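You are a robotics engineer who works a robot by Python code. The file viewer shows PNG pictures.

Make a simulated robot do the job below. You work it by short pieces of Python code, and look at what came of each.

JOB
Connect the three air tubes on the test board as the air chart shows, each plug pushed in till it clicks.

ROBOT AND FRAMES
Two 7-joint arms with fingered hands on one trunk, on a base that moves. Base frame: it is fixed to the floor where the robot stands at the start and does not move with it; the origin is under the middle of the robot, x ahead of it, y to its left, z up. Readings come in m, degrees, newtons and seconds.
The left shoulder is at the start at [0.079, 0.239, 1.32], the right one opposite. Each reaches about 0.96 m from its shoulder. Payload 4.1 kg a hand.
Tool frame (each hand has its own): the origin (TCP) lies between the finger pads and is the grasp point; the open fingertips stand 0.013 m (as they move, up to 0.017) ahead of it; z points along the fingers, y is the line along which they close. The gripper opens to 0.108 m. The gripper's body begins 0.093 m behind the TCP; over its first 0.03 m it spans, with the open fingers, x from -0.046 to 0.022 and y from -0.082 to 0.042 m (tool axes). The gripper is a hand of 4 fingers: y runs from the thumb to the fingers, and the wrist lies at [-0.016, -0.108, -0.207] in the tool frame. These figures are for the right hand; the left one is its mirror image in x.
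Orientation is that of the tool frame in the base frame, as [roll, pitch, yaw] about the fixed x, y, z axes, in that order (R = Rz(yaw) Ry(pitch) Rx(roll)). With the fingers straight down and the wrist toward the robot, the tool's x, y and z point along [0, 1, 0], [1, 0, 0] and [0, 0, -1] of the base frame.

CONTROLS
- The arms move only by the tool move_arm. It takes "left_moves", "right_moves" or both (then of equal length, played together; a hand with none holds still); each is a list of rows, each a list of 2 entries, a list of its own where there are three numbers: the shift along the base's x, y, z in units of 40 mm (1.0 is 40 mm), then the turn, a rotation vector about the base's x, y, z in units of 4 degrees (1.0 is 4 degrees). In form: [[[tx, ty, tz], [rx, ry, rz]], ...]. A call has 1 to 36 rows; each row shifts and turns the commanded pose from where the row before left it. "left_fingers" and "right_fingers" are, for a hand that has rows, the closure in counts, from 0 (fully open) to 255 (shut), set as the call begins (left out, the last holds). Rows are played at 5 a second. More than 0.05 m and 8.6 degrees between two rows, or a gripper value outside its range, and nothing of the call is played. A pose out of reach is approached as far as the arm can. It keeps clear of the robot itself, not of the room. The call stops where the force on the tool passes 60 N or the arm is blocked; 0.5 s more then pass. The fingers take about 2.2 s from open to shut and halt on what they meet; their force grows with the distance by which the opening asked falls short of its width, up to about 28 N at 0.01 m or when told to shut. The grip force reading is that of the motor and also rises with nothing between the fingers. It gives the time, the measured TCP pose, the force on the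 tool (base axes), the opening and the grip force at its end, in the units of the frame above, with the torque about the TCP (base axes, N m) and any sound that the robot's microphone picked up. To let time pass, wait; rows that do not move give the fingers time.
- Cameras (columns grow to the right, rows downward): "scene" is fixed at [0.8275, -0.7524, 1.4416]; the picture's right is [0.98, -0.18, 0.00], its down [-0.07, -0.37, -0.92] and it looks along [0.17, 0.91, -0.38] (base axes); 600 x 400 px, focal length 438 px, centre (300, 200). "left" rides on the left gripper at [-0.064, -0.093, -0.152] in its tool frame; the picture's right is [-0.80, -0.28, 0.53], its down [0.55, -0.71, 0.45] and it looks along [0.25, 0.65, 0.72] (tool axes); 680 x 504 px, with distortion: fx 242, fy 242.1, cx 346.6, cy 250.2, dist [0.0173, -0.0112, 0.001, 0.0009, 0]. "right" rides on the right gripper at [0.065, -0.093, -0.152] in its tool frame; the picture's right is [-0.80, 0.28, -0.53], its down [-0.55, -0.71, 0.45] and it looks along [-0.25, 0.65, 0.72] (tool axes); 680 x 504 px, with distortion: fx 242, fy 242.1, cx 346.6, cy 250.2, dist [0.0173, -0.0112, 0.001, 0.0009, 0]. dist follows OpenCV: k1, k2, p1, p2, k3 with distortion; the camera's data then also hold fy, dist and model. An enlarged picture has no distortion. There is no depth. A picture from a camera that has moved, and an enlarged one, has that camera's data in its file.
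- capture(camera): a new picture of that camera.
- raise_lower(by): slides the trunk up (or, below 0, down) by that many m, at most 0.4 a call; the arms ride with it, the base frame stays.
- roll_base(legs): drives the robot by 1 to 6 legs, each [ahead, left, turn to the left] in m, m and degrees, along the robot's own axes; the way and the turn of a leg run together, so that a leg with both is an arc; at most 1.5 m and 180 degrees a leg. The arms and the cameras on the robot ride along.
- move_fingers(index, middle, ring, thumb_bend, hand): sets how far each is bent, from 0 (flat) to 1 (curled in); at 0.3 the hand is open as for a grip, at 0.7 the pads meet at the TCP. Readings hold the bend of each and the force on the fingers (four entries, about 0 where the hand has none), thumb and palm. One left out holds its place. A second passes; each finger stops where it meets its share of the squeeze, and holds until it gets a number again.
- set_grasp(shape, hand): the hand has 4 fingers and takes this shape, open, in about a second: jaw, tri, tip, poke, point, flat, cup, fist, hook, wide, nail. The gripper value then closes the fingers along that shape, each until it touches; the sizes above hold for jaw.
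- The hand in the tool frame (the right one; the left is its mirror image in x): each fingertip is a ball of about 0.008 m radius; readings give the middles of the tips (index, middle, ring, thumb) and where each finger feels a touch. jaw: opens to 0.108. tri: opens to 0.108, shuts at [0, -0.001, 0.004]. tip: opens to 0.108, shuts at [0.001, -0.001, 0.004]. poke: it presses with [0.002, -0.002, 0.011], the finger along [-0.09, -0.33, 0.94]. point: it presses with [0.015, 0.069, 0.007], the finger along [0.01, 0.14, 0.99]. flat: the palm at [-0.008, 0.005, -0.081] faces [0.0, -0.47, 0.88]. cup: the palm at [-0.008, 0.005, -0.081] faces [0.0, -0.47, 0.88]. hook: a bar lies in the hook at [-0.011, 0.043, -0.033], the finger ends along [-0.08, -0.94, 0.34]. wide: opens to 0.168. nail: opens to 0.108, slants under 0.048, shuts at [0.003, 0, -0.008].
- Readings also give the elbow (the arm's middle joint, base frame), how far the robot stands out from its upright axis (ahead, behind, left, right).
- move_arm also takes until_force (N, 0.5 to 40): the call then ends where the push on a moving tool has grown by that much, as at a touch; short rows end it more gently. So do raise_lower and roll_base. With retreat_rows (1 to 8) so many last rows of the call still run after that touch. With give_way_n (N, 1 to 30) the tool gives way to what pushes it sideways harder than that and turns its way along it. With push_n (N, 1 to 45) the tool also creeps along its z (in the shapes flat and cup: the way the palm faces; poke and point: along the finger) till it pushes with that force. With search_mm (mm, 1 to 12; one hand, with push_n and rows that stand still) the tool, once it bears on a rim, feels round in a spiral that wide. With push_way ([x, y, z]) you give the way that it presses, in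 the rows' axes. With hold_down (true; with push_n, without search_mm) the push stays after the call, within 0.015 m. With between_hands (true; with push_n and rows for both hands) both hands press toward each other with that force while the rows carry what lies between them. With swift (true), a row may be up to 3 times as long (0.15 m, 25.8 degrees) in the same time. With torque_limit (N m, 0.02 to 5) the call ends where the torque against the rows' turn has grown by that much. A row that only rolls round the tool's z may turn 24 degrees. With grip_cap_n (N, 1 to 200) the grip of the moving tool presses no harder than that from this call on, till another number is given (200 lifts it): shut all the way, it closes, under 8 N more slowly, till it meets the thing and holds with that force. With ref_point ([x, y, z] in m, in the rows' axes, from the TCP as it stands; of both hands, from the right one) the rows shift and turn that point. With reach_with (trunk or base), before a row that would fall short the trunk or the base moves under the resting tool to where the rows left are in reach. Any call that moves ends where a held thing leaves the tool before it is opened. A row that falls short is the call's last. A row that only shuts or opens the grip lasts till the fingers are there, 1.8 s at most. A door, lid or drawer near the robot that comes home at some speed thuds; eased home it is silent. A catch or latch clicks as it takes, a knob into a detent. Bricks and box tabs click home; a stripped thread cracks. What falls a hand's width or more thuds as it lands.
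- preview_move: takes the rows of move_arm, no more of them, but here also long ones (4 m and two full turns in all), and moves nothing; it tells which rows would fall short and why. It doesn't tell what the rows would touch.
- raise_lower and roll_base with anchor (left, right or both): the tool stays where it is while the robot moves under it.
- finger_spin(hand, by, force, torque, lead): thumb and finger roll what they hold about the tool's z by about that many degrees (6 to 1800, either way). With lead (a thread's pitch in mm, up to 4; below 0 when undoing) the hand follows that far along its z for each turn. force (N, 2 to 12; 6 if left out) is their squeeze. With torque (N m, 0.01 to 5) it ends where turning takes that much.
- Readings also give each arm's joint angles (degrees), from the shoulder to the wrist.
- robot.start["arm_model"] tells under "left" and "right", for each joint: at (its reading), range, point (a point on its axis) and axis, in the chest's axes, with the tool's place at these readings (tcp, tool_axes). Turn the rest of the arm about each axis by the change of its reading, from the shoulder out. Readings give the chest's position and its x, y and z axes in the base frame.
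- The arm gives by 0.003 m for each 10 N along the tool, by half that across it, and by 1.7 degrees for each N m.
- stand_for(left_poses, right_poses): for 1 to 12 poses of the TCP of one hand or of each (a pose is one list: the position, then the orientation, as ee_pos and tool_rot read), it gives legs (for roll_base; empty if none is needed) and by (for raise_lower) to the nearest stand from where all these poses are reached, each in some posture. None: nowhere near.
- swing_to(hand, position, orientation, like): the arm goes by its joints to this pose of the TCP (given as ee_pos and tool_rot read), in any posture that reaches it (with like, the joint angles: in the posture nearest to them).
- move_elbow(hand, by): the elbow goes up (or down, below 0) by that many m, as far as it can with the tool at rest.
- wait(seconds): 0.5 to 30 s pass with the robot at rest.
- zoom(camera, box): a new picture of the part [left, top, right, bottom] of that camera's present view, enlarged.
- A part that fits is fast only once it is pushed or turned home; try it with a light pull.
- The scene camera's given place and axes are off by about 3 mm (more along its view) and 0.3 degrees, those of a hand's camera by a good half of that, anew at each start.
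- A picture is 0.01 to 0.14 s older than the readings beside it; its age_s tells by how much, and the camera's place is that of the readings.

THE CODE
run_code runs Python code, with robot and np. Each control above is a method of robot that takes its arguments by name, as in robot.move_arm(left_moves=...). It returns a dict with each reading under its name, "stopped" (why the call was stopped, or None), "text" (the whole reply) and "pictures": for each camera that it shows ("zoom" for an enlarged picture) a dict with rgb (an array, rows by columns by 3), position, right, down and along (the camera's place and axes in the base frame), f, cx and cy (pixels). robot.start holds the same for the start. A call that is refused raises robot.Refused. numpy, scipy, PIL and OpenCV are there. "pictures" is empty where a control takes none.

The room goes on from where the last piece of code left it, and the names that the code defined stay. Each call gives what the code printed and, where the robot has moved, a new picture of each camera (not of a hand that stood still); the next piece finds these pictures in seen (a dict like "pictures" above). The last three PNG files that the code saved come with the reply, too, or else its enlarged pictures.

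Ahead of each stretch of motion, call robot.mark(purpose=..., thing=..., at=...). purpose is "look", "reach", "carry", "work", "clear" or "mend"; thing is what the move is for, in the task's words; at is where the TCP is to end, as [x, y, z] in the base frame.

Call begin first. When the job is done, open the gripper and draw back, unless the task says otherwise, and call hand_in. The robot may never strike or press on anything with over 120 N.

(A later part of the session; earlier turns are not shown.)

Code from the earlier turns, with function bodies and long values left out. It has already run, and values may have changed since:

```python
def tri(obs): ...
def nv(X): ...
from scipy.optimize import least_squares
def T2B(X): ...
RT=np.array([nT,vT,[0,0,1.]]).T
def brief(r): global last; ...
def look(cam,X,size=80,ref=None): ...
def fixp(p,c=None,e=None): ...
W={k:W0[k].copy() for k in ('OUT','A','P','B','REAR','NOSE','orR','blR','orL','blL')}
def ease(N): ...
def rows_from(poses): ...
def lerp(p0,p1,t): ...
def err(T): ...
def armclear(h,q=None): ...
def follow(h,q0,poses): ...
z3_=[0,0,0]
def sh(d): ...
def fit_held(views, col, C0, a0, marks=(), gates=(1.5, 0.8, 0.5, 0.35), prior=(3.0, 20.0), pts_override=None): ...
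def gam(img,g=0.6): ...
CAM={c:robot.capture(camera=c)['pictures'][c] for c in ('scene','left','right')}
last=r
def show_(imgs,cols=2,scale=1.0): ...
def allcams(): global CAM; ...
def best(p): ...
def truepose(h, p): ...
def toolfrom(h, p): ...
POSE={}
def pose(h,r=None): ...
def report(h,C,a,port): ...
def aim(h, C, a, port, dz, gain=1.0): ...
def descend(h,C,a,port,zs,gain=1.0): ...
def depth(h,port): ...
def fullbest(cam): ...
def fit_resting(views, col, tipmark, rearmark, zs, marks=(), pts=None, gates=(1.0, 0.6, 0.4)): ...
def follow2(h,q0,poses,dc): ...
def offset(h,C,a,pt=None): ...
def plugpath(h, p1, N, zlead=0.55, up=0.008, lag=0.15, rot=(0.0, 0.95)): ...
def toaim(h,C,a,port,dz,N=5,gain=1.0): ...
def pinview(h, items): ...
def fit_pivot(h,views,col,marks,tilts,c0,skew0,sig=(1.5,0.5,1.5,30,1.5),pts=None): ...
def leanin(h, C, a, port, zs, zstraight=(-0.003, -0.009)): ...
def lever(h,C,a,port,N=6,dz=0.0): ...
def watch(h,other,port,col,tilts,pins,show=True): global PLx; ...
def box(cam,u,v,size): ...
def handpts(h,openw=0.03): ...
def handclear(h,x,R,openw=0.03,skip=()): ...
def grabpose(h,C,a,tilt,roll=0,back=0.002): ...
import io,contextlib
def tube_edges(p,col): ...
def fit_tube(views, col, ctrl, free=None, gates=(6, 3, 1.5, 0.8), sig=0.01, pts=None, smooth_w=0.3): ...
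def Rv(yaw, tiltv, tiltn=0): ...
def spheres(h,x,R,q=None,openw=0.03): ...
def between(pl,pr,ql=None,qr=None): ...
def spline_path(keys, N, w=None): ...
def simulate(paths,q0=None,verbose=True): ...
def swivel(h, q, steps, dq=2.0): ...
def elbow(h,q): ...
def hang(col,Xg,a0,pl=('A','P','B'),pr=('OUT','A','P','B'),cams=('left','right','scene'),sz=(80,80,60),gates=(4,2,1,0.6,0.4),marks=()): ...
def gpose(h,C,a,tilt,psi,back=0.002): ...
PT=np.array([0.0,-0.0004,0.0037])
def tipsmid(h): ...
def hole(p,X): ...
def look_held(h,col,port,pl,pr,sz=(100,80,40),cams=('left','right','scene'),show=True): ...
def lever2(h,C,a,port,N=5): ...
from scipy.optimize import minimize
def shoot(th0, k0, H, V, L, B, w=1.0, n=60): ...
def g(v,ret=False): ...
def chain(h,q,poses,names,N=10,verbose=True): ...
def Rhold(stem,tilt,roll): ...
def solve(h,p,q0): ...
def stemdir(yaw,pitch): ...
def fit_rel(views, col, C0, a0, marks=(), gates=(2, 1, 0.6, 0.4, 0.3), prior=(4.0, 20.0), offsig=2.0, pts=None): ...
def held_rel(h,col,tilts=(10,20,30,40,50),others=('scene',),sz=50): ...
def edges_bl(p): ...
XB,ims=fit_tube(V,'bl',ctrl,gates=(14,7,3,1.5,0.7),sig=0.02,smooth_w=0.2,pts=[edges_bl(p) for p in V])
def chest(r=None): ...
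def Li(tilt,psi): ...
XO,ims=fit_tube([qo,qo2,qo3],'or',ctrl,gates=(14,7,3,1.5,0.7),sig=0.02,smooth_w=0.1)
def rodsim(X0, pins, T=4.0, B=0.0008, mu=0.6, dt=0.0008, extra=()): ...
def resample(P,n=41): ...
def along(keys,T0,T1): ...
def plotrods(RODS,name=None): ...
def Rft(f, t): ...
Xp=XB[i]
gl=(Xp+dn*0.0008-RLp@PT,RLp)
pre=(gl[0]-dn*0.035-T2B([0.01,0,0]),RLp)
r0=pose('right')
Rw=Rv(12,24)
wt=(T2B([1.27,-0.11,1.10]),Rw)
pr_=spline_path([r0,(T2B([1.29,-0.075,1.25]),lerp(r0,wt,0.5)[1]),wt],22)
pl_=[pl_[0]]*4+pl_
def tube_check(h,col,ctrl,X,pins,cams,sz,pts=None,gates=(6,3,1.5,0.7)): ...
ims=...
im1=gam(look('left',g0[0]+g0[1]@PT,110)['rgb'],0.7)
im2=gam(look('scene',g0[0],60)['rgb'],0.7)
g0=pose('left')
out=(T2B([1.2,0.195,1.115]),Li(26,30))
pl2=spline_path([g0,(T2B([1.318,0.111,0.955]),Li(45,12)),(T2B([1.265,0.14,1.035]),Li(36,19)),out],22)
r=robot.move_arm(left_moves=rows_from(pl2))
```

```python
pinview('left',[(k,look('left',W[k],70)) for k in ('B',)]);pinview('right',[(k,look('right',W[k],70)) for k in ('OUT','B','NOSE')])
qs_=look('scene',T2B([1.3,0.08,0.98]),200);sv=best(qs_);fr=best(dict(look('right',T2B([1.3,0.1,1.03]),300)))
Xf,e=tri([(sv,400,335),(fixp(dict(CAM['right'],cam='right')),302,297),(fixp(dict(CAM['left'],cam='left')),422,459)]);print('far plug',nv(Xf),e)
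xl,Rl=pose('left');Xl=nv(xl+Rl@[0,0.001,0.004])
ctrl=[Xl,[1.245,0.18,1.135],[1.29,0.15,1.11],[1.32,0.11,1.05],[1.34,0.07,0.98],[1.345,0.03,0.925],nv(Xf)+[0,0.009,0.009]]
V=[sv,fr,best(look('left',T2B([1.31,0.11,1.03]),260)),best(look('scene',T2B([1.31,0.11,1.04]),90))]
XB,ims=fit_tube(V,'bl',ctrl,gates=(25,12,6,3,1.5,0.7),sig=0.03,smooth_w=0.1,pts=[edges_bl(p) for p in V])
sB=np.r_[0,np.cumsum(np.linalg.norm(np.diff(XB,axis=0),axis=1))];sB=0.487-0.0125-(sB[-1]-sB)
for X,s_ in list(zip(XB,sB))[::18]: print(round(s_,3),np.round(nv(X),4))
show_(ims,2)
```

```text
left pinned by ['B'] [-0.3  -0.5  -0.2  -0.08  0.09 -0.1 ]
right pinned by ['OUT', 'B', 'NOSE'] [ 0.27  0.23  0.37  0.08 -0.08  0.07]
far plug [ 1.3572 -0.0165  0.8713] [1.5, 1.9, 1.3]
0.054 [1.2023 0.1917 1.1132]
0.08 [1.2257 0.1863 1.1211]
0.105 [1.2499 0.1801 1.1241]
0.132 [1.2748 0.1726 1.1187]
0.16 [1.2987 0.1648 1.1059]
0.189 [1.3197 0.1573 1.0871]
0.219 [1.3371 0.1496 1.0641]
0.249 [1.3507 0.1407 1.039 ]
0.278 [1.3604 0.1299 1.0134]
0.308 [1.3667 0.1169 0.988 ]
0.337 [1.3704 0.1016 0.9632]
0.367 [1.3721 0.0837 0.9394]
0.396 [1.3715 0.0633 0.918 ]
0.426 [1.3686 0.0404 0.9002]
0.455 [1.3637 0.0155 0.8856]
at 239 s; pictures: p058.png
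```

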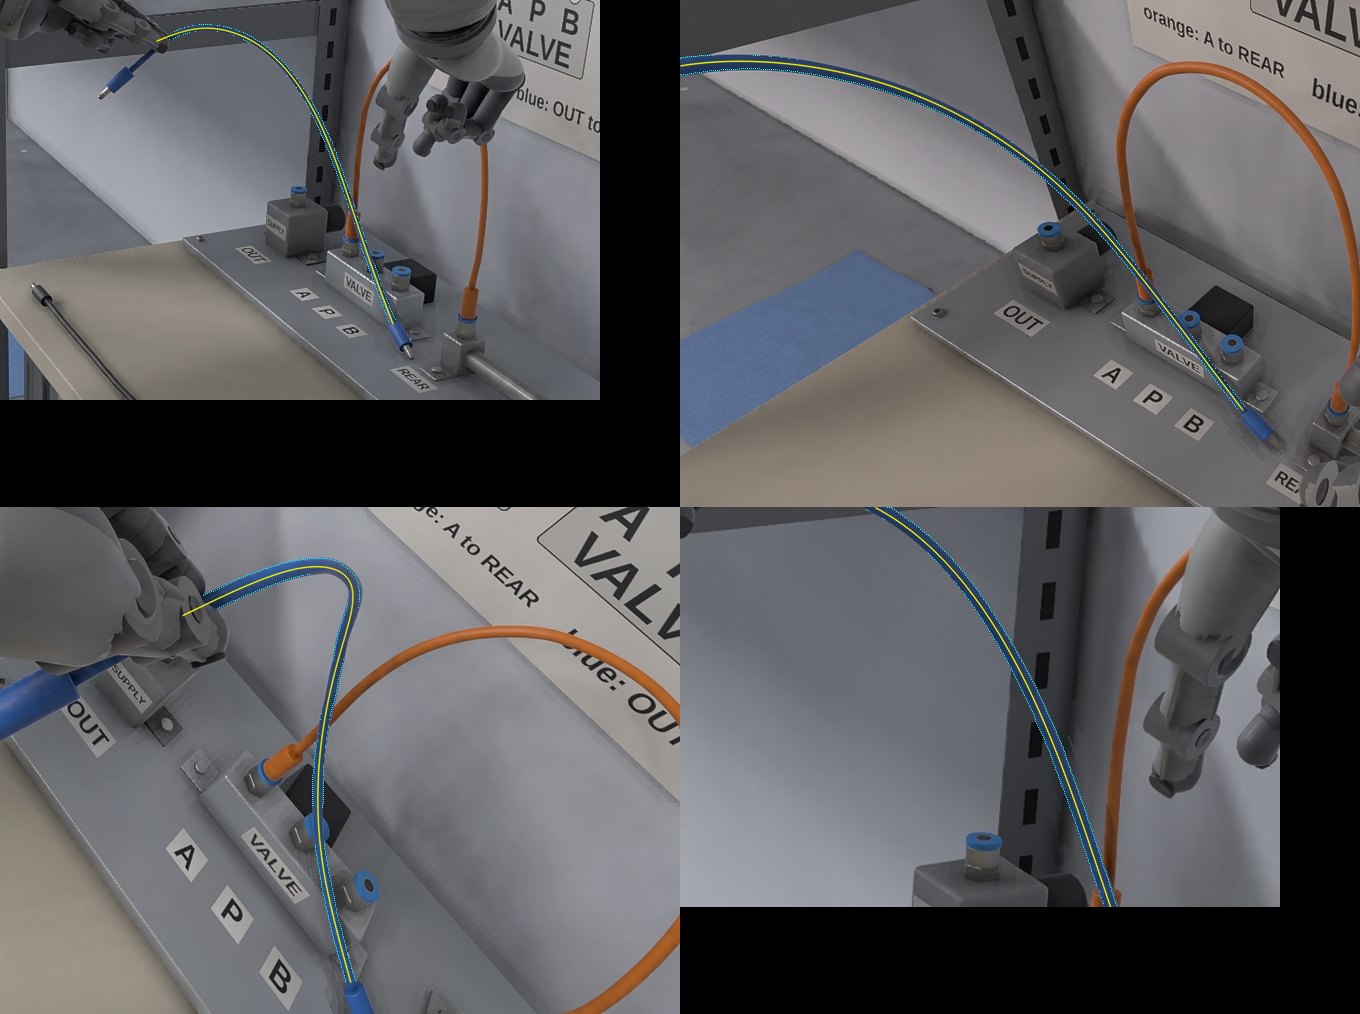

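```python
l0=pose('left');l1=(T2B([1.19,0.145,1.09]),Li(24,57))
Rw=Rv(16,34);r0=pose('right');r1=(T2B([1.285,-0.005,1.10]),Rw)
N=13
pl_=[lerp(l0,l1,t) for t in ease(N)];pr_=[lerp(r0,r1,t) for t in ease(N)]
qs=simulate({'left':pl_,'right':pr_});print(np.round(elbow('left',qs['left'][-1]),2))
gm=(T2B([1.29,0.045,1.045]),Rw);rh=(T2B([1.29,0.075,1.165]),Rv(10,-5));l2=(T2B([1.255,0.18,1.04]),Li(15,45))
q1={h:qs[h][-1] for h in qs}
qs=simulate({'left':[l1]*5+[lerp(l1,l2,t) for t in ease(10)],'right':[lerp(r1,gm,t) for t in ease(4)]+[lerp(gm,rh,t) for t in ease(10)]},q1);print(np.round(np.array(qs['right'])[::2]))
```

```text
left end q [  6.  35. -38. 140. -12. -62. 118.] arm (0.044, 'rpost') hand (0.057, 'rpost', 49) max dq 2.9
right end q [  80.   58.  -85.   97.  -92.   27. -126.] arm (0.205, 'post') hand (0.161, 'wall', 41) max dq 1.2
between ((0.144, 12, 12), 13)
[0.79 0.46 0.99]
left end q [  0.  22. -30. 122. -27. -44. 126.] arm (0.032, 'rpost') hand (0.045, 'rpost', 50) max dq 2.4
right end q [ 107.   34.  -91.   90. -106.   68. -107.] arm (0.207, 'wall') hand (0.135, 'ports', 0) max dq 5.8
between ((0.093, 12, 12), 9)
[[  80.   58.  -85.   97.  -92.   27. -126.]
 [  80.   53.  -86.   95.  -98.   26. -121.]
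 [  79.   49.  -87.   93. -103.   25. -116.]
 [  81.   48.  -87.   93. -106.   28. -113.]
 [  86.   47.  -87.   95. -110.   38. -107.]
 [  94.   43.  -88.   95. -110.   49. -105.]
 [ 101.   39.  -89.   93. -108.   59. -105.]
 [ 106.   35.  -90.   91. -107.   66. -107.]]
at 239 s; pictures: none, as the robot has not moved
```

```python
robot.mark(purpose='mend',thing='blue tube: hand its middle to the right hand',at=[float(v) for v in gm[0]])
r=robot.move_arm(left_moves=rows_from(pl_),right_moves=rows_from(pr_));brief(r)
allcams();x1,R1=pose('left')
# first guess: the old shape carried along near the hand, staying put at the far end
Xr=(XB-l0[0])@l0[1]@R1.T+x1;f=np.clip((sB-0.15)/0.3,0,1)[:,None];G=Xr*(1-f)+(XB+T2B([-0.015,-0.01,0]))*f
def trace(G,cams,X,sz,col='bl',gates=(25,12,6,3,1.5,0.7),n=7,pins={'left':('P','B'),'right':('OUT','P','B')},pts=None):
    V=[];done=set()
    for c,s in zip(cams,sz):
        q=look(c,X,s)
        if c!='scene' and c not in done:
            if pins.get(c): pinview(c,[(k,look(c,W[k],70)) for k in pins[c]])
            POSE[c]=(last,toolfrom(c,q));done.add(c)
        V.append(best(q))
    XX,ims=fit_tube(V,col,resample(G@RT,n),gates=gates,sig=0.03,smooth_w=0.1,pts=[(edges_bl if pts is None else pts)(p) for p in V])
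    return XX,ims
XB2,ims=trace(G,('scene','right','left','scene'),T2B([1.29,0.04,1.02]),(200,260,300,90))
sB2=0.054+np.r_[0,np.cumsum(np.linalg.norm(np.diff(XB2,axis=0),axis=1))]
for X,s_ in list(zip(XB2,sB2))[::18]: print(round(s_,3),np.round(nv(X),4))
show_(ims,2)
```

```text
t 242.0 stopped: None | base [0.6416, 0.1528, 11.5] chest z 1.3137
  left nv [1.19   0.1446 1.0895] q [5.6, 34.9, -37.5, 140.0, -11.8, -61.0, 118.3] elb [0.794 0.465 0.994]
     F [0.3, -0.7, -1.1] T [0.01, 0.02, 0.0] w 0.0 gf 10.4 ff [0.1, 0.0, 0.0, 0.1, 0.0, 0.0] tips [-0.0013, 0.0105, 0.0059] [-0.0012, -0.0068, 0.0054]
  right nv [ 1.2857 -0.0046  1.1014] q [80.5, 57.8, -84.9, 97.1, -91.2, 27.5, -126.9] elb [ 1.059 -0.439  1.353]
     F [0.1, -0.1, -0.1] T [0.01, 0.01, 0.02] w 0.0253 gf 0.1 ff [0.0, 0.0, 0.0, 0.1, 0.0, 0.0] tips [-0.0001, 0.0205, 0.004] [-0.0012, -0.0213, 0.0039]
  + left joints allow a turn about the tool's z of : [350.0, -70.0]
  + right joints allow a turn about the tool's z of : [360.0, 0.0]
right pinned by ['OUT', 'P'] [-0.03  0.21  0.15  0.08  0.   -0.02]
left pinned by ['B'] [-0.34 -0.14 -0.37 -0.    0.12 -0.04]
0.054 [1.2235 0.1469 1.0553]
0.098 [1.2261 0.1242 1.0933]
0.13 [1.2364 0.1067 1.1172]
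0.157 [1.2606 0.0992 1.1156]
0.195 [1.2935 0.1007 1.0967]
0.233 [1.325  0.1074 1.0766]
0.263 [1.3478 0.1104 1.0582]
0.292 [1.3568 0.0978 1.0347]
0.332 [1.3546 0.0715 1.0041]
0.371 [1.3536 0.0518 0.9708]
0.404 [1.3608 0.0492 0.9393]
0.432 [1.3681 0.0469 0.9122]
0.461 [1.3668 0.0281 0.8915]
0.497 [ 1.3592 -0.0032  0.8749]
at 242 s; pictures: scene, right, left, p059.png
```

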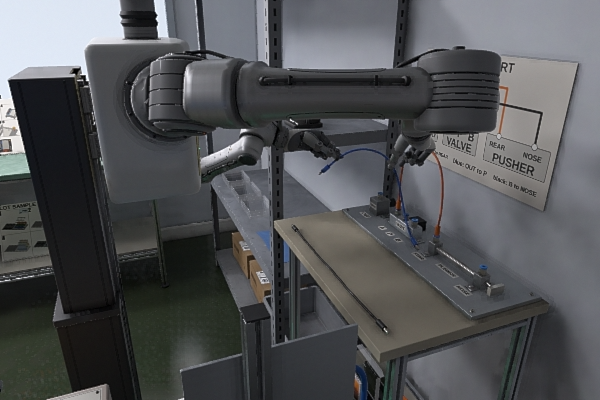

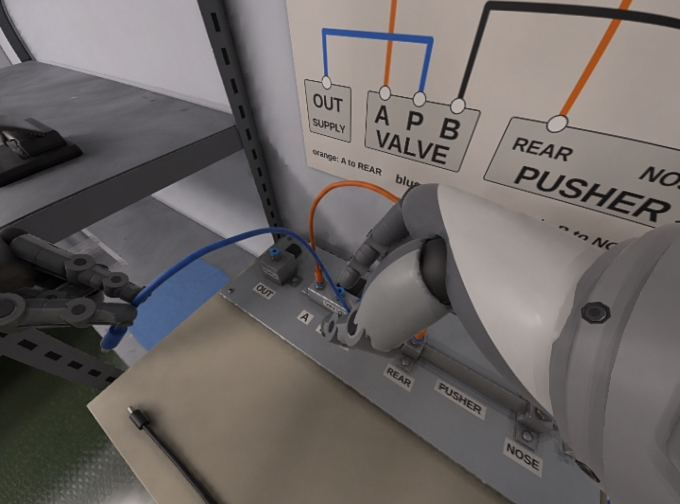

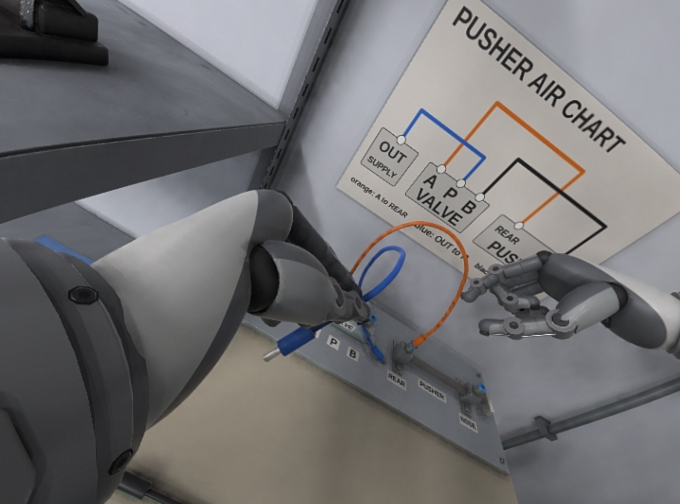

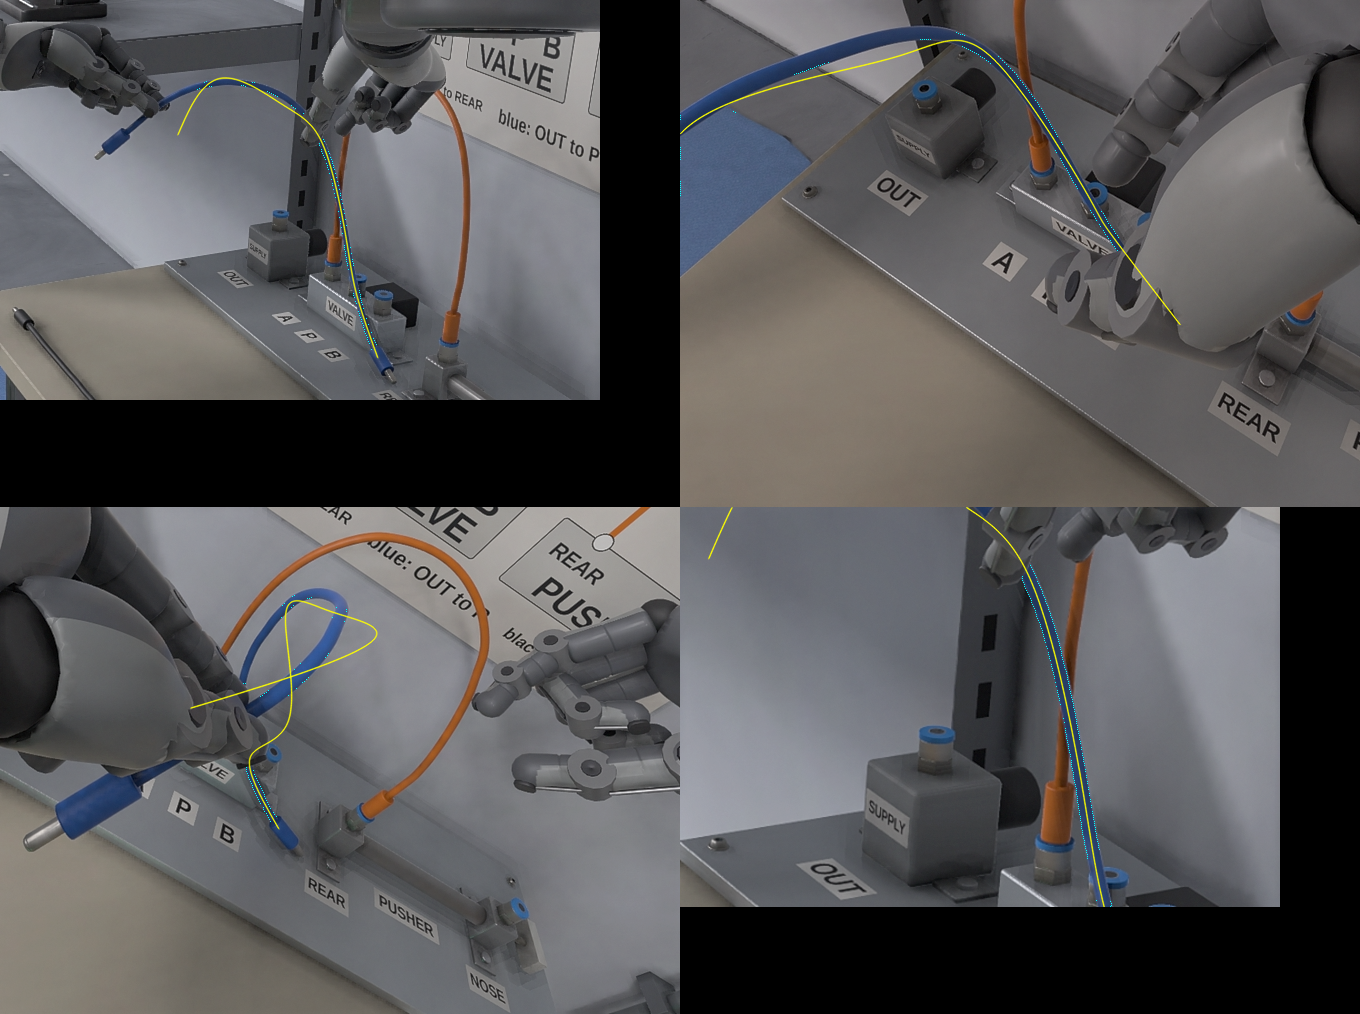

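```python
x1,R1=pose('left');Xl=nv(x1+R1@[0,0.001,0.004])
G=np.array([T2B(p) for p in [Xl,[1.235,0.115,1.103],[1.285,0.10,1.095],[1.33,0.095,1.06],[1.356,0.088,1.0],[1.368,0.065,0.935],[1.366,0.025,0.893],[1.36,-0.005,0.877]]])
XB2,ims=trace(G,('scene','right','left','scene'),T2B([1.29,0.09,1.03]),(200,300,300,90),gates=(14,8,4,2,1,0.6),n=8)
sB2=0.054+np.r_[0,np.cumsum(np.linalg.norm(np.diff(XB2,axis=0),axis=1))]
for X,s_ in list(zip(XB2,sB2))[::14]: print(round(s_,3),np.round(nv(X),4))
show_(ims,2)
```

```text
right pinned by ['OUT', 'P'] [-0.03  0.2   0.16  0.07  0.   -0.02]
left pinned by ['B'] [-0.34 -0.14 -0.37 -0.    0.12 -0.04]
0.054 [1.1903 0.1381 1.0871]
0.077 [1.2084 0.1293 1.0989]
0.1 [1.2273 0.1212 1.1081]
0.122 [1.2478 0.1146 1.1121]
0.144 [1.2698 0.11   1.1101]
0.168 [1.292  0.1078 1.103 ]
0.192 [1.313  0.108  1.0919]
0.215 [1.3317 0.1095 1.0774]
0.239 [1.3473 0.11   1.0597]
0.263 [1.3593 0.1083 1.0393]
0.287 [1.3681 0.1048 1.0171]
0.311 [1.3741 0.1    0.9943]
0.335 [1.3776 0.0937 0.9717]
0.358 [1.3783 0.0847 0.9503]
0.382 [1.3764 0.0719 0.9308]
0.405 [1.3727 0.0562 0.9136]
0.428 [1.3686 0.0387 0.8992]
0.45 [1.3647 0.0205 0.8871]
0.472 [1.361  0.0019 0.8765]
at 242 s; pictures: p060.png
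```

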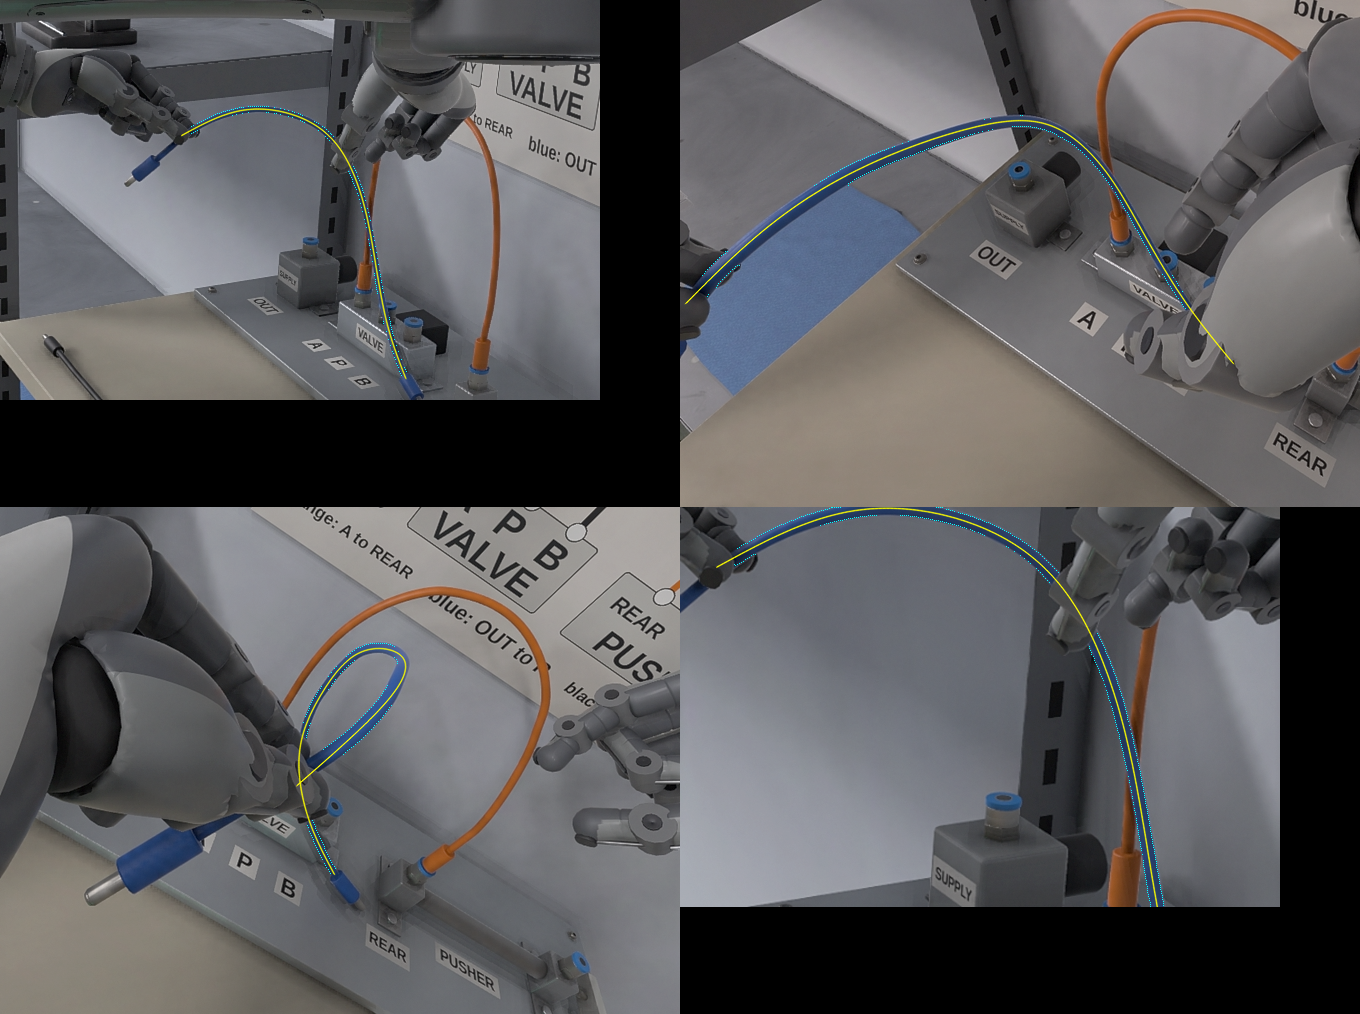

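```python
def toline(h,p,XX,rt=0.003):
    S=spheres(h,*p);return round(float((np.linalg.norm(S[:,None,:3]-XX[None],axis=2)-S[:,3:]-rt).min()),3)
res=[];r0=pose('right');qL=last['left_joint angles']
for s_ in (0.205,0.22):
    i=int(np.argmin(np.abs(sB2-s_)));t=nv(XB2[i+3]-XB2[i-3]);t/=np.linalg.norm(t)
    d0=np.array([0,0,-1.])+t*t[2];d0/=np.linalg.norm(d0);e0=np.cross(t,d0);e0*=np.sign(e0[1])
    for roll in (45,55,65,75,85):
        for tl in (0,15,30,40):
            f=np.cos(np.radians(tl))*(np.cos(np.radians(roll))*d0+np.sin(np.radians(roll))*e0)+np.sin(np.radians(tl))*t
            R=Rft(f,t);g=(XB2[i]-R@PT,R);ps=[lerp(r0,g,k) for k in np.linspace(0,1,9)]
            with contextlib.redirect_stdout(io.StringIO()) as ff: qq=follow('right',last['right_joint angles'],ps)
            print(s_,roll,tl,np.round(f,2),np.round(qq[-1]),'elb',np.round(elbow('right',qq[-1]),2),'arm',min(armclear('right',q) for q in qq)[0],'orange',toline('right',g,XO),'L',between(pose('left'),g,qL,qq[-1])[0],'SHORT' if ff.getvalue() else '')
```

```text
0.205 45 0 [-0.49  0.67 -0.55] [  19.   29.  -15.   75.  -90.   62. -172.] elb [ 0.89 -0.39  1.01] arm -0.075 orange -0.023 L 0.101 SHORT
0.205 45 15 [-0.28  0.66 -0.7 ] [  23.   69.  -41.   93.  -81.   19. -172.] elb [ 0.86 -0.55  1.19] arm -0.037 orange 0.004 L 0.101 SHORT
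0.205 45 30 [-0.04  0.61 -0.79] [  33.   65.  -38.   96.  -99.   20. -172.] elb [ 0.91 -0.53  1.19] arm 0.038 orange 0.018 L 0.101 SHORT
0.205 45 40 [ 0.12  0.55 -0.82] [ 101.   37. -118.   80. -116.  -24. -130.] elb [ 1.12 -0.29  1.42] arm 0.127 orange 0.027 L 0.1 SHORT
0.205 55 0 [-0.42  0.79 -0.45] [  10.   35.  -14.   82.  -90.   48. -172.] elb [ 0.83 -0.42  1.01] arm -0.075 orange -0.021 L 0.098 SHORT
0.205 55 15 [-0.2   0.78 -0.59] [  32.   67.  -50.   93.  -81.    7. -172.] elb [ 0.9  -0.54  1.19] arm -0.006 orange 0.001 L 0.098 SHORT
0.205 55 30 [ 0.03  0.71 -0.7 ] [  45.   67.  -61.   90.  -86.   -1. -172.] elb [ 0.95 -0.53  1.23] arm 0.093 orange 0.018 L 0.098 SHORT
0.205 55 40 [ 0.18  0.64 -0.74] [  88.   42. -104.   83. -108.  -20. -144.] elb [ 1.11 -0.34  1.36] arm 0.176 orange 0.026 L 0.098 SHORT
0.205 65 0 [-0.34  0.88 -0.33] [   5.   44.  -26.   77.  -79.   28. -172.] elb [ 0.79 -0.47  1.03] arm -0.075 orange -0.009 L 0.096 SHORT
0.205 65 15 [-0.12  0.87 -0.48] [   4.   48.  -13.   90.  -95.   21. -172.] elb [ 0.79 -0.49  1.06] arm -0.075 orange 0.004 L 0.096 SHORT
0.205 65 30 [ 0.1  0.8 -0.6] [  78.   42.  -93.   80. -122.  -25. -128.] elb [ 1.1  -0.36  1.3 ] arm 0.049 orange 0.021 L 0.095 SHORT
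0.205 65 40 [ 0.25  0.72 -0.65] [  64.   43.  -68.   90. -143.   -0. -127.] elb [ 1.08 -0.39  1.22] arm 0.156 orange 0.028 L 0.095 
0.205 75 0 [-0.24  0.95 -0.2 ] [   7.   55.  -35.   87.  -78.    4. -172.] elb [ 0.8  -0.51  1.09] arm -0.075 orange 0.004 L 0.093 SHORT
0.205 75 15 [-0.03  0.93 -0.36] [  -3.   39.   -8.   94. -100.   21. -172.] elb [ 0.74 -0.45  1.01] arm -0.075 orange 0.012 L 0.093 SHORT
0.205 75 30 [ 0.18  0.85 -0.49] [  59.   41.  -67.   84. -138.  -14. -126.] elb [ 1.07 -0.38  1.19] arm 0.121 orange 0.027 L 0.093 
0.205 75 40 [ 0.32  0.77 -0.55] [  50.   38.  -53.   96. -164.    7. -113.] elb [ 1.04 -0.39  1.15] arm 0.07 orange 0.033 L 0.089 
0.205 85 0 [-0.13  0.99 -0.07] [ -23.   37.  -19.   95.  -87.   16. -172.] elb [ 0.61 -0.43  1.02] arm -0.069 orange 0.016 L 0.091 SHORT
0.205 85 15 [ 0.07  0.97 -0.23] [  68.   36.  -91.   70. -115.  -47. -125.] elb [ 1.09 -0.34  1.22] arm 0.133 orange 0.023 L 0.091 
0.205 85 30 [ 0.27  0.89 -0.37] [  43.   34.  -47.   90. -163.   -6. -111.] elb [ 1.02 -0.37  1.1 ] arm 0.017 orange 0.035 L 0.088 
0.205 85 40 [ 0.4   0.8  -0.45] [  38.   31.  -40.   97. -164.    8. -122.] elb [ 1.   -0.36  1.07] arm -0.014 orange 0.04 L 0.082 
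0.22 45 0 [-0.55  0.67 -0.5 ] [  30.   22.  -19.   63.  -88.   64. -172.] elb [ 0.96 -0.33  1.02] arm -0.063 orange -0.037 L 0.111 SHORT
0.22 45 15 [-0.35  0.66 -0.66] [  28.   56.  -41.   83.  -78.   31. -172.] elb [ 0.91 -0.5   1.13] arm -0.046 orange -0.02 L 0.11 SHORT
0.22 45 30 [-0.12  0.61 -0.79] [  30.   65.  -37.   90.  -92.   23. -172.] elb [ 0.9  -0.54  1.18] arm 0.025 orange 0.0 L 0.11 SHORT
0.22 45 40 [ 0.03  0.54 -0.84] [  75.   62.  -89.   87.  -85.    2. -172.] elb [ 1.04 -0.47  1.33] arm 0.115 orange 0.008 L 0.11 SHORT
0.22 55 0 [-0.46  0.79 -0.4 ] [   9.   37.  -27.   74.  -76.   45. -172.] elb [ 0.82 -0.43  1.01] arm -0.075 orange -0.024 L 0.108 SHORT
0.22 55 15 [-0.26  0.78 -0.57] [  38.   53.  -51.   84.  -79.   18. -172.] elb [ 0.96 -0.48  1.15] arm -0.021 orange -0.02 L 0.108 SHORT
0.22 55 30 [-0.05  0.71 -0.7 ] [  28.   57.  -35.   88.  -96.   21. -172.] elb [ 0.91 -0.51  1.14] arm 0.006 orange 0.0 L 0.107 SHORT
0.22 55 40 [ 0.1   0.64 -0.77] [  92.   39. -110.   79. -113.  -21. -129.] elb [ 1.12 -0.31  1.37] arm 0.1 orange 0.01 L 0.107 SHORT
0.22 65 0 [-0.36  0.89 -0.3 ] [  -2.   22.   -5.   74.  -95.   54. -172.] elb [ 0.75 -0.35  0.96] arm -0.075 orange -0.009 L 0.105 SHORT
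0.22 65 15 [-0.16  0.87 -0.47] [  20.   51.  -30.   87.  -90.   18. -172.] elb [ 0.87 -0.49  1.09] arm -0.043 orange -0.008 L 0.105 SHORT
0.22 65 30 [ 0.04  0.79 -0.61] [  35.   52.  -47.   84.  -87.    7. -172.] elb [ 0.95 -0.48  1.13] arm 0.009 orange 0.006 L 0.105 SHORT
0.22 65 40 [ 0.18  0.71 -0.68] [  70.   42.  -78.   85. -127.   -4. -132.] elb [ 1.09 -0.37  1.26] arm 0.18 orange 0.015 L 0.102 
0.22 75 0 [-0.25  0.95 -0.18] [  10.   38.  -30.   76.  -79.   20. -172.] elb [ 0.83 -0.44  1.01] arm -0.075 orange 0.009 L 0.103 SHORT
0.22 75 15 [-0.06  0.93 -0.36] [   6.   44.  -26.   86.  -87.   13. -172.] elb [ 0.8  -0.47  1.03] arm -0.075 orange 0.005 L 0.103 SHORT
0.22 75 30 [ 0.14  0.85 -0.51] [  64.   41.  -76.   81. -126.  -16. -127.] elb [ 1.08 -0.37  1.22] arm 0.153 orange 0.015 L 0.101 
0.22 75 40 [ 0.26  0.76 -0.6 ] [  54.   39.  -57.   93. -157.    8. -112.] elb [ 1.06 -0.38  1.17] arm 0.095 orange 0.023 L 0.095 
0.22 85 0 [-0.13  0.99 -0.06] [ -14.   45.  -13.   94.  -95.   11. -169.] elb [ 0.67 -0.48  1.04] arm -0.075 orange 0.019 L 0.101 SHORT
0.22 85 15 [ 0.06  0.97 -0.24] [  61.   37.  -79.   72. -127.  -36. -115.] elb [ 1.08 -0.35  1.19] arm -0.073 orange 0.018 L 0.101 SHORT
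0.22 85 30 [ 0.24  0.88 -0.41] [  46.   34.  -50.   88. -158.   -2. -110.] elb [ 1.03 -0.37  1.11] arm 0.034 orange 0.027 L 0.094 
0.22 85 40 [ 0.35  0.79 -0.5 ] [  42.   32.  -43.   96. -164.   13. -114.] elb [ 1.01 -0.36  1.09] arm 0.009 orange 0.033 L 0.084
at 242 s; pictures: none, as the robot has not moved
```

```python
l0=pose('left')
for X,tl,psi in (([1.2,0.10,1.25],45,72),([1.21,0.12,1.25],40,70),([1.21,0.12,1.24],30,70),([1.22,0.10,1.24],35,78)):
    print(X,tl,psi);chain('left',last['left_joint angles'],[l0,(T2B(X),Li(tl,psi))],['up'])
for yaw,tv in ((15,35),(5,35),(5,45),(0,45),(-5,45),(0,50)):
    print(yaw,tv);chain('right',last['right_joint angles'],[r0,(T2B([1.26,-0.07,1.17]),Rv(yaw,tv)),(T2B([1.26,0.0,1.13]),Rv(yaw,tv)),(T2B([1.29,0.07,1.17]),Rv(8,-15)),(T2B([1.365,0.14,1.16]),Rv(5,-15))],['wait','pinch','hang','over'])
# hanging shape from a clamp
for el in (10,25,40):
    s=least_squares(lambda k:shoot(np.radians(el),k[0],0,-0.05,0.42,9e-4)[1],[-35.]);o,_=shoot(np.radians(el),s.x[0],0,-0.05,0.42,9e-4)
    print(el,[(round(o[i,0],3),round(o[i,1],3),round(np.degrees(o[i,2]))) for i in (24,27,60)])
```

```text
[1.2, 0.1, 1.25] 45 72
   short left 0.011 [ 69.  72. -98. 144. -11. -63. 172.]
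   short left 0.0177 [  77.   73. -102.  144.   -6.  -60.  172.]
   short left 0.0217 [  86.   74. -107.  144.   -2.  -57.  172.]
   short left 0.0228 [  95.   74. -113.  144.    3.  -53.  172.]
   short left 0.0208 [ 105.   74. -120.  144.    8.  -50.  172.]
   short left 0.0158 [ 115.   73. -126.  144.   12.  -47.  172.]
   short left 0.0081 [ 124.   72. -131.  144.   16.  -43.  172.]
up       [ 124.   72. -131.  144.   16.  -43.  172.] elb [0.96 0.51 1.55] wr [1.05 0.22 1.39] arm (-0.021, 'rpost') hand (0.074, 'rpost')
[1.21, 0.12, 1.25] 40 70
   short left 0.005 [ 65.  73. -94. 144. -12. -63. 172.]
   short left 0.0111 [ 71.  74. -98. 144.  -8. -60. 172.]
   short left 0.015 [  79.   76. -102.  144.   -4.  -57.  172.]
   short left 0.0163 [  87.   77. -107.  144.   -0.  -54.  172.]
   short left 0.0152 [  96.   78. -112.  144.    4.  -50.  172.]
   short left 0.0115 [ 105.   78. -118.  144.    8.  -47.  172.]
   short left 0.0055 [ 114.   77. -124.  144.   11.  -45.  172.]
up       [ 114.   77. -124.  144.   11.  -45.  172.] elb [0.95 0.54 1.51] wr [1.05 0.24 1.37] arm (-0.021, 'rpost') hand (0.049, 'rpost')
[1.21, 0.12, 1.24] 30 70
   short left 0.0033 [ 65.  75. -90. 144. -11. -58. 172.]
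   short left 0.0057 [ 69.  76. -92. 144.  -8. -55. 172.]
   short left 0.0066 [ 74.  78. -94. 144.  -5. -52. 172.]
   short left 0.0061 [ 80.  79. -97. 144.  -2. -50. 172.]
   short left 0.0041 [  86.   80. -100.  144.    1.  -47.  172.]
up       [  86.   80. -100.  144.    1.  -47.  172.] elb [0.95 0.58 1.41] wr [1.04 0.26 1.33] arm (-0.019, 'rpost') hand (0.033, 'rpost')
[1.22, 0.1, 1.24] 35 78
up       [ 66.  74. -70. 143.  25. -49. 142.] elb [0.97 0.58 1.34] wr [1.08 0.25 1.35] arm (-0.04, 'rpost') hand (0.038, 'rpost')
15 35
wait     [  81.   71.  -81.  105.  -80.   31. -135.] elb [ 1.   -0.49  1.38] wr [ 1.19 -0.23  1.33] arm (0.203, 'post') hand (0.187, 'wall')
pinch    [  84.   60.  -85.  103.  -96.   29. -117.] elb [ 1.05 -0.44  1.38] wr [ 1.19 -0.16  1.29] arm (0.203, 'post') hand (0.187, 'wall')
hang     [ 112.   29.  -95.   86. -105.   75. -109.] elb [ 1.1  -0.21  1.49] wr [1.18 0.09 1.37] arm (0.191, 'rpost') hand (0.161, 'rpost')
over     [ 109.   14.  -94.   57. -103.   73. -121.] elb [ 1.11 -0.12  1.44] wr [1.25 0.17 1.36] arm (0.16, 'rpost') hand (0.089, 'wall')
5 35
wait     [  86.   71.  -83.  110.  -99.   33. -107.] elb [ 1.   -0.49  1.41] wr [ 1.16 -0.21  1.33] arm (0.21, 'post') hand (0.193, 'wall')
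pinch    [  85.   60.  -82.  109. -115.   37.  -90.] elb [ 1.05 -0.44  1.38] wr [ 1.16 -0.14  1.29] arm (0.214, 'post') hand (0.193, 'wall')
hang     [ 110.   29.  -92.   86. -106.   76. -109.] elb [ 1.11 -0.21  1.48] wr [1.18 0.09 1.37] arm (0.191, 'rpost') hand (0.161, 'rpost')
over     [ 108.   15.  -92.   58. -105.   75. -121.] elb [ 1.11 -0.12  1.44] wr [1.25 0.17 1.36] arm (0.16, 'rpost') hand (0.089, 'wall')
5 45
wait     [  79.   73.  -82.  109.  -92.   23. -113.] elb [ 0.99 -0.51  1.38] wr [ 1.17 -0.24  1.31] arm (0.198, 'post') hand (0.192, 'wall')
pinch    [  78.   62.  -79.  109. -115.   28.  -89.] elb [ 1.04 -0.46  1.35] wr [ 1.17 -0.17  1.27] arm (0.198, 'post') hand (0.192, 'wall')
hang     [ 110.   29.  -92.   86. -107.   77. -109.] elb [ 1.11 -0.21  1.48] wr [1.18 0.09 1.37] arm (0.191, 'rpost') hand (0.161, 'rpost')
over     [ 107.   15.  -91.   58. -106.   75. -121.] elb [ 1.11 -0.12  1.44] wr [1.25 0.17 1.36] arm (0.16, 'rpost') hand (0.089, 'wall')
0 45
wait     [  80.   73.  -80.  112. -106.   26.  -94.] elb [ 0.99 -0.51  1.39] wr [ 1.15 -0.23  1.31] arm (0.201, 'post') hand (0.193, 'wall')
pinch    [  77.   62.  -75.  113. -125.   35.  -77.] elb [ 1.04 -0.46  1.35] wr [ 1.15 -0.16  1.27] arm (0.199, 'post') hand (0.193, 'wall')
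hang     [ 109.   30.  -90.   87. -108.   78. -110.] elb [ 1.11 -0.22  1.47] wr [1.18 0.09 1.37] arm (0.191, 'rpost') hand (0.161, 'rpost')
over     [ 107.   15.  -89.   58. -107.   76. -121.] elb [ 1.12 -0.13  1.43] wr [1.25 0.17 1.36] arm (0.16, 'rpost') hand (0.089, 'wall')
-5 45
wait     [  80.   73.  -76.  116. -117.   33.  -80.] elb [ 0.99 -0.5   1.38] wr [ 1.14 -0.22  1.31] arm (0.2, 'post') hand (0.194, 'wall')
pinch    [  76.   61.  -73.  116. -132.   42.  -68.] elb [ 1.04 -0.46  1.34] wr [ 1.14 -0.15  1.27] arm (0.198, 'post') hand (0.194, 'wall')
hang     [ 108.   30.  -89.   87. -108.   79. -110.] elb [ 1.11 -0.22  1.47] wr [1.18 0.09 1.37] arm (0.191, 'rpost') hand (0.161, 'rpost')
over     [ 106.   15.  -88.   58. -108.   76. -121.] elb [ 1.12 -0.13  1.43] wr [1.25 0.17 1.36] arm (0.16, 'rpost') hand (0.089, 'wall')
0 50
wait     [  77.   74.  -79.  112. -105.   21.  -95.] elb [ 0.98 -0.51  1.38] wr [ 1.15 -0.24  1.29] arm (0.194, 'post') hand (0.193, 'wall')
pinch    [  72.   62.  -72.  112. -126.   31.  -77.] elb [ 1.03 -0.47  1.32] wr [ 1.15 -0.17  1.25] arm (0.185, 'post') hand (0.193, 'wall')
hang     [ 108.   30.  -89.   87. -109.   79. -110.] elb [ 1.11 -0.22  1.47] wr [1.18 0.09 1.37] arm (0.185, 'post') hand (0.161, 'rpost')
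over     [ 106.   15.  -88.   58. -108.   77. -121.] elb [ 1.12 -0.13  1.43] wr [1.25 0.17 1.36] arm (0.16, 'rpost') hand (0.089, 'wall')
10 [(np.float64(0.124), np.float64(0.026), 123), (np.float64(0.108), np.float64(0.039), 158), (np.float64(-0.014), np.float64(-0.131), 255)]
25 [(np.float64(-0.053), np.float64(0.098), 164), (np.float64(-0.073), np.float64(0.106), 152), (np.float64(0.041), np.float64(0.179), -26)]
40 [(np.float64(0.145), np.float64(0.025), 90), (np.float64(0.138), np.float64(0.044), 128), (np.float64(-0.004), np.float64(-0.09), 250)]
at 242 s; pictures: none, as the robot has not moved
```

```python
def hangshape(el,L=0.42,B=9e-4,m=0.05,n=42):
    ds=L/n;wts=(L-(np.arange(n)+0.5)*ds)+m
    def E(th):
        d=np.diff(np.r_[np.radians(el),th]);d[0]*=np.sqrt(2);e=0.5*B*np.sum(d**2)/ds+ds*np.sum(wts*np.sin(th));return e*1e3
    th=minimize(E,np.radians(np.linspace(el,-85,n)),method='BFGS').x
    return np.c_[np.cumsum(np.cos(th))*ds,np.cumsum(np.sin(th))*ds,np.degrees(th)]
for el in (10,25,40): print(el,np.round(hangshape(el)[[15,18,41]],3).tolist())
for X,tl,psi in (([1.21,0.0,1.21],32,72),([1.22,0.02,1.21],32,72),([1.22,0.0,1.21],36,78),([1.22,0.03,1.2],30,70)):
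    print(X,tl,psi);chain('left',last['left_joint angles'],[l0,(T2B(X),Li(tl,psi)),(T2B([1.25,0.18,1.06]),Li(15,55)),(T2B([1.26,0.2,0.98]),Li(38,15)),(W['OUT']+[0,0,0.02],Li(38,12))],['up','down','plug','OUT'])
```

```text
10 [[0.069, -0.127, -85.267], [0.071, -0.157, -87.176], [0.074, -0.387, -89.688]]
25 [[0.077, -0.117, -84.425], [0.079, -0.147, -86.673], [0.082, -0.377, -89.633]]
40 [[0.082, -0.107, -83.516], [0.085, -0.137, -86.131], [0.089, -0.366, -89.573]]
[1.21, 0.0, 1.21] 32 72
up       [ 41.  26. -43. 140.  12. -89. 115.] elb [1.01 0.38 1.07] wr [1.05 0.14 1.31] arm (-0.026, 'rpost') hand (0.149, 'rpost')
down     [  2.  30. -28. 126. -11. -40. 120.] elb [0.77 0.45 0.98] wr [1.04 0.29 1.1 ] arm (-0.026, 'rpost') hand (0.007, 'rpost')
plug     [  7.   6. -32. 113. -44. -84. 122.] elb [0.81 0.29 0.94] wr [1.06 0.14 1.09] arm (-0.008, 'rpost') hand (0.074, 'shelf')
OUT      [ 22.   6. -26.  88. -39. -75. 130.] elb [0.9  0.28 0.97] wr [1.2  0.15 1.06] arm (0.061, 'rpost') hand (0.013, 'OUT')
[1.22, 0.02, 1.21] 32 72
up       [ 40.  30. -41. 140.  15. -86. 115.] elb [1.01 0.41 1.08] wr [1.06 0.16 1.31] arm (-0.021, 'shelf') hand (0.128, 'rpost')
down     [  2.  30. -28. 126. -11. -40. 119.] elb [0.77 0.44 0.98] wr [1.04 0.29 1.1 ] arm (-0.021, 'shelf') hand (0.007, 'rpost')
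plug     [  7.   6. -32. 113. -44. -84. 121.] elb [0.81 0.28 0.94] wr [1.06 0.14 1.09] arm (-0.008, 'rpost') hand (0.074, 'shelf')
OUT      [ 22.   5. -26.  88. -39. -75. 130.] elb [0.9  0.28 0.97] wr [1.2  0.15 1.06] arm (0.063, 'rpost') hand (0.013, 'OUT')
[1.22, 0.0, 1.21] 36 78
up       [ 45.  31. -42. 138.  22. -85. 112.] elb [1.03 0.41 1.1 ] wr [1.08 0.15 1.32] arm (-0.041, 'shelf') hand (0.139, 'rpost')
down     [  2.  29. -28. 126. -11. -40. 118.] elb [0.77 0.44 0.97] wr [1.04 0.29 1.1 ] arm (-0.041, 'shelf') hand (0.007, 'rpost')
plug     [  7.   5. -32. 113. -44. -83. 121.] elb [0.8  0.28 0.94] wr [1.06 0.14 1.09] arm (-0.008, 'rpost') hand (0.074, 'shelf')
OUT      [ 21.   5. -25.  88. -40. -75. 129.] elb [0.9  0.27 0.97] wr [1.2  0.15 1.06] arm (0.065, 'rpost') hand (0.013, 'OUT')
[1.22, 0.03, 1.2] 30 70
up       [ 37.  30. -41. 140.  11. -84. 116.] elb [0.99 0.41 1.06] wr [1.05 0.17 1.29] arm (-0.004, 'rpost') hand (0.121, 'rpost')
down     [  2.  30. -28. 126. -11. -40. 119.] elb [0.77 0.44 0.98] wr [1.04 0.29 1.1 ] arm (-0.008, 'rpost') hand (0.007, 'rpost')
plug     [  7.   6. -32. 113. -44. -84. 122.] elb [0.81 0.29 0.94] wr [1.06 0.14 1.09] arm (-0.008, 'rpost') hand (0.074, 'shelf')
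OUT      [ 22.   6. -26.  88. -39. -75. 130.] elb [0.9  0.28 0.97] wr [1.2  0.15 1.06] arm (0.062, 'rpost') hand (0.013, 'OUT')
at 242 s; pictures: none, as the robot has not moved
```

```python
x1,R1=pose('left')
allcams();ql=best(look('left',x1+R1@[0.03,0,-0.01],220));qr=best(look('right',x1+R1@[0.03,0,-0.01],120));qs_=best(look('scene',x1+R1@[0.03,0,-0.01],70))
aN=R1@np.array([0.93,-0.1,-0.37]);CN=x1+R1@[0,0.001,0.005]+aN*0.05
C,a,ims=fit_held([ql,qr,qs_],'bl',CN,aN,gates=(8,4,2,1,0.5),prior=(10,30));NEAR=(R1.T@(C-x1),R1.T@a);print('near plug in tool',np.round(NEAR[0]*1000,1),np.round(NEAR[1],2),'world',np.round(nv(a),2))
Pn=np.array([nv(X) for X in XB2]);tl_=Pn[-1]-Pn[-4];tl_/=np.linalg.norm(tl_)
P0=resample(np.r_[[nv(C+a*0.026)],Pn,[Pn[-1]+0.0385*tl_]]);print(np.linalg.norm(np.diff(P0,axis=0),axis=1).sum())
def clampto(P0,nodes,poses,T0,T1):
    out={}
    for k in nodes:
        loc=poses[0][1].T@(RT@P0[k]-poses[0][0]);K=np.array([nv(x+R@loc) for x,R in poses]);ts=np.linspace(T0,T1,len(K))
        out[k]=(lambda K,ts:lambda t:np.array([np.interp(t,ts,K[:,j]) for j in range(3)]))(K,ts)
    return out
imgs=[]
for X,tl,psi in (([1.11,0.13,0.99],24,50),):
  for B in (1.0e-3,1.8e-3):
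    ps=[lerp((x1,R1),(T2B(X),Li(tl,psi)),t) for t in ease(10)]
    RODS=rodsim(P0,clampto(P0,(5,6),ps,0.9,2.3),T=3.0,B=B,dt=2.2e-4,mu=0.8)
    for Y in (RODS[2],RODS[-1]): tg=Y[21]-Y[19];print(B,'middle',np.round(Y[20],3),np.round(tg/np.linalg.norm(tg),2),'far plug',np.round(Y[-3],3))
    imgs.append(plotrods(RODS))
print('measured middle',np.round(P0[20],3));show_(imgs,1)
```

```text
near plug in tool [ 48.6  -8.1 -10.6] [ 0.92 -0.19 -0.35] world [-0.53  0.48 -0.7 ]
0.5395004116029212
0.001 middle [1.286 0.05  0.972] [ 0.39 -0.31 -0.87] far plug [ 1.448 -0.068  0.866]
0.001 middle [1.252 0.056 0.906] [ 0.7  -0.3  -0.65] far plug [ 1.448 -0.068  0.866]
0.0018 middle [1.313 0.035 1.018] [ 0.46 -0.49 -0.74] far plug [ 1.402 -0.148  0.896]
0.0018 middle [1.257 0.028 0.943] [ 0.66 -0.53 -0.53] far plug [ 1.407 -0.148  0.893]
measured middle [1.352 0.11  1.053]
at 242 s; pictures: p061.png
```

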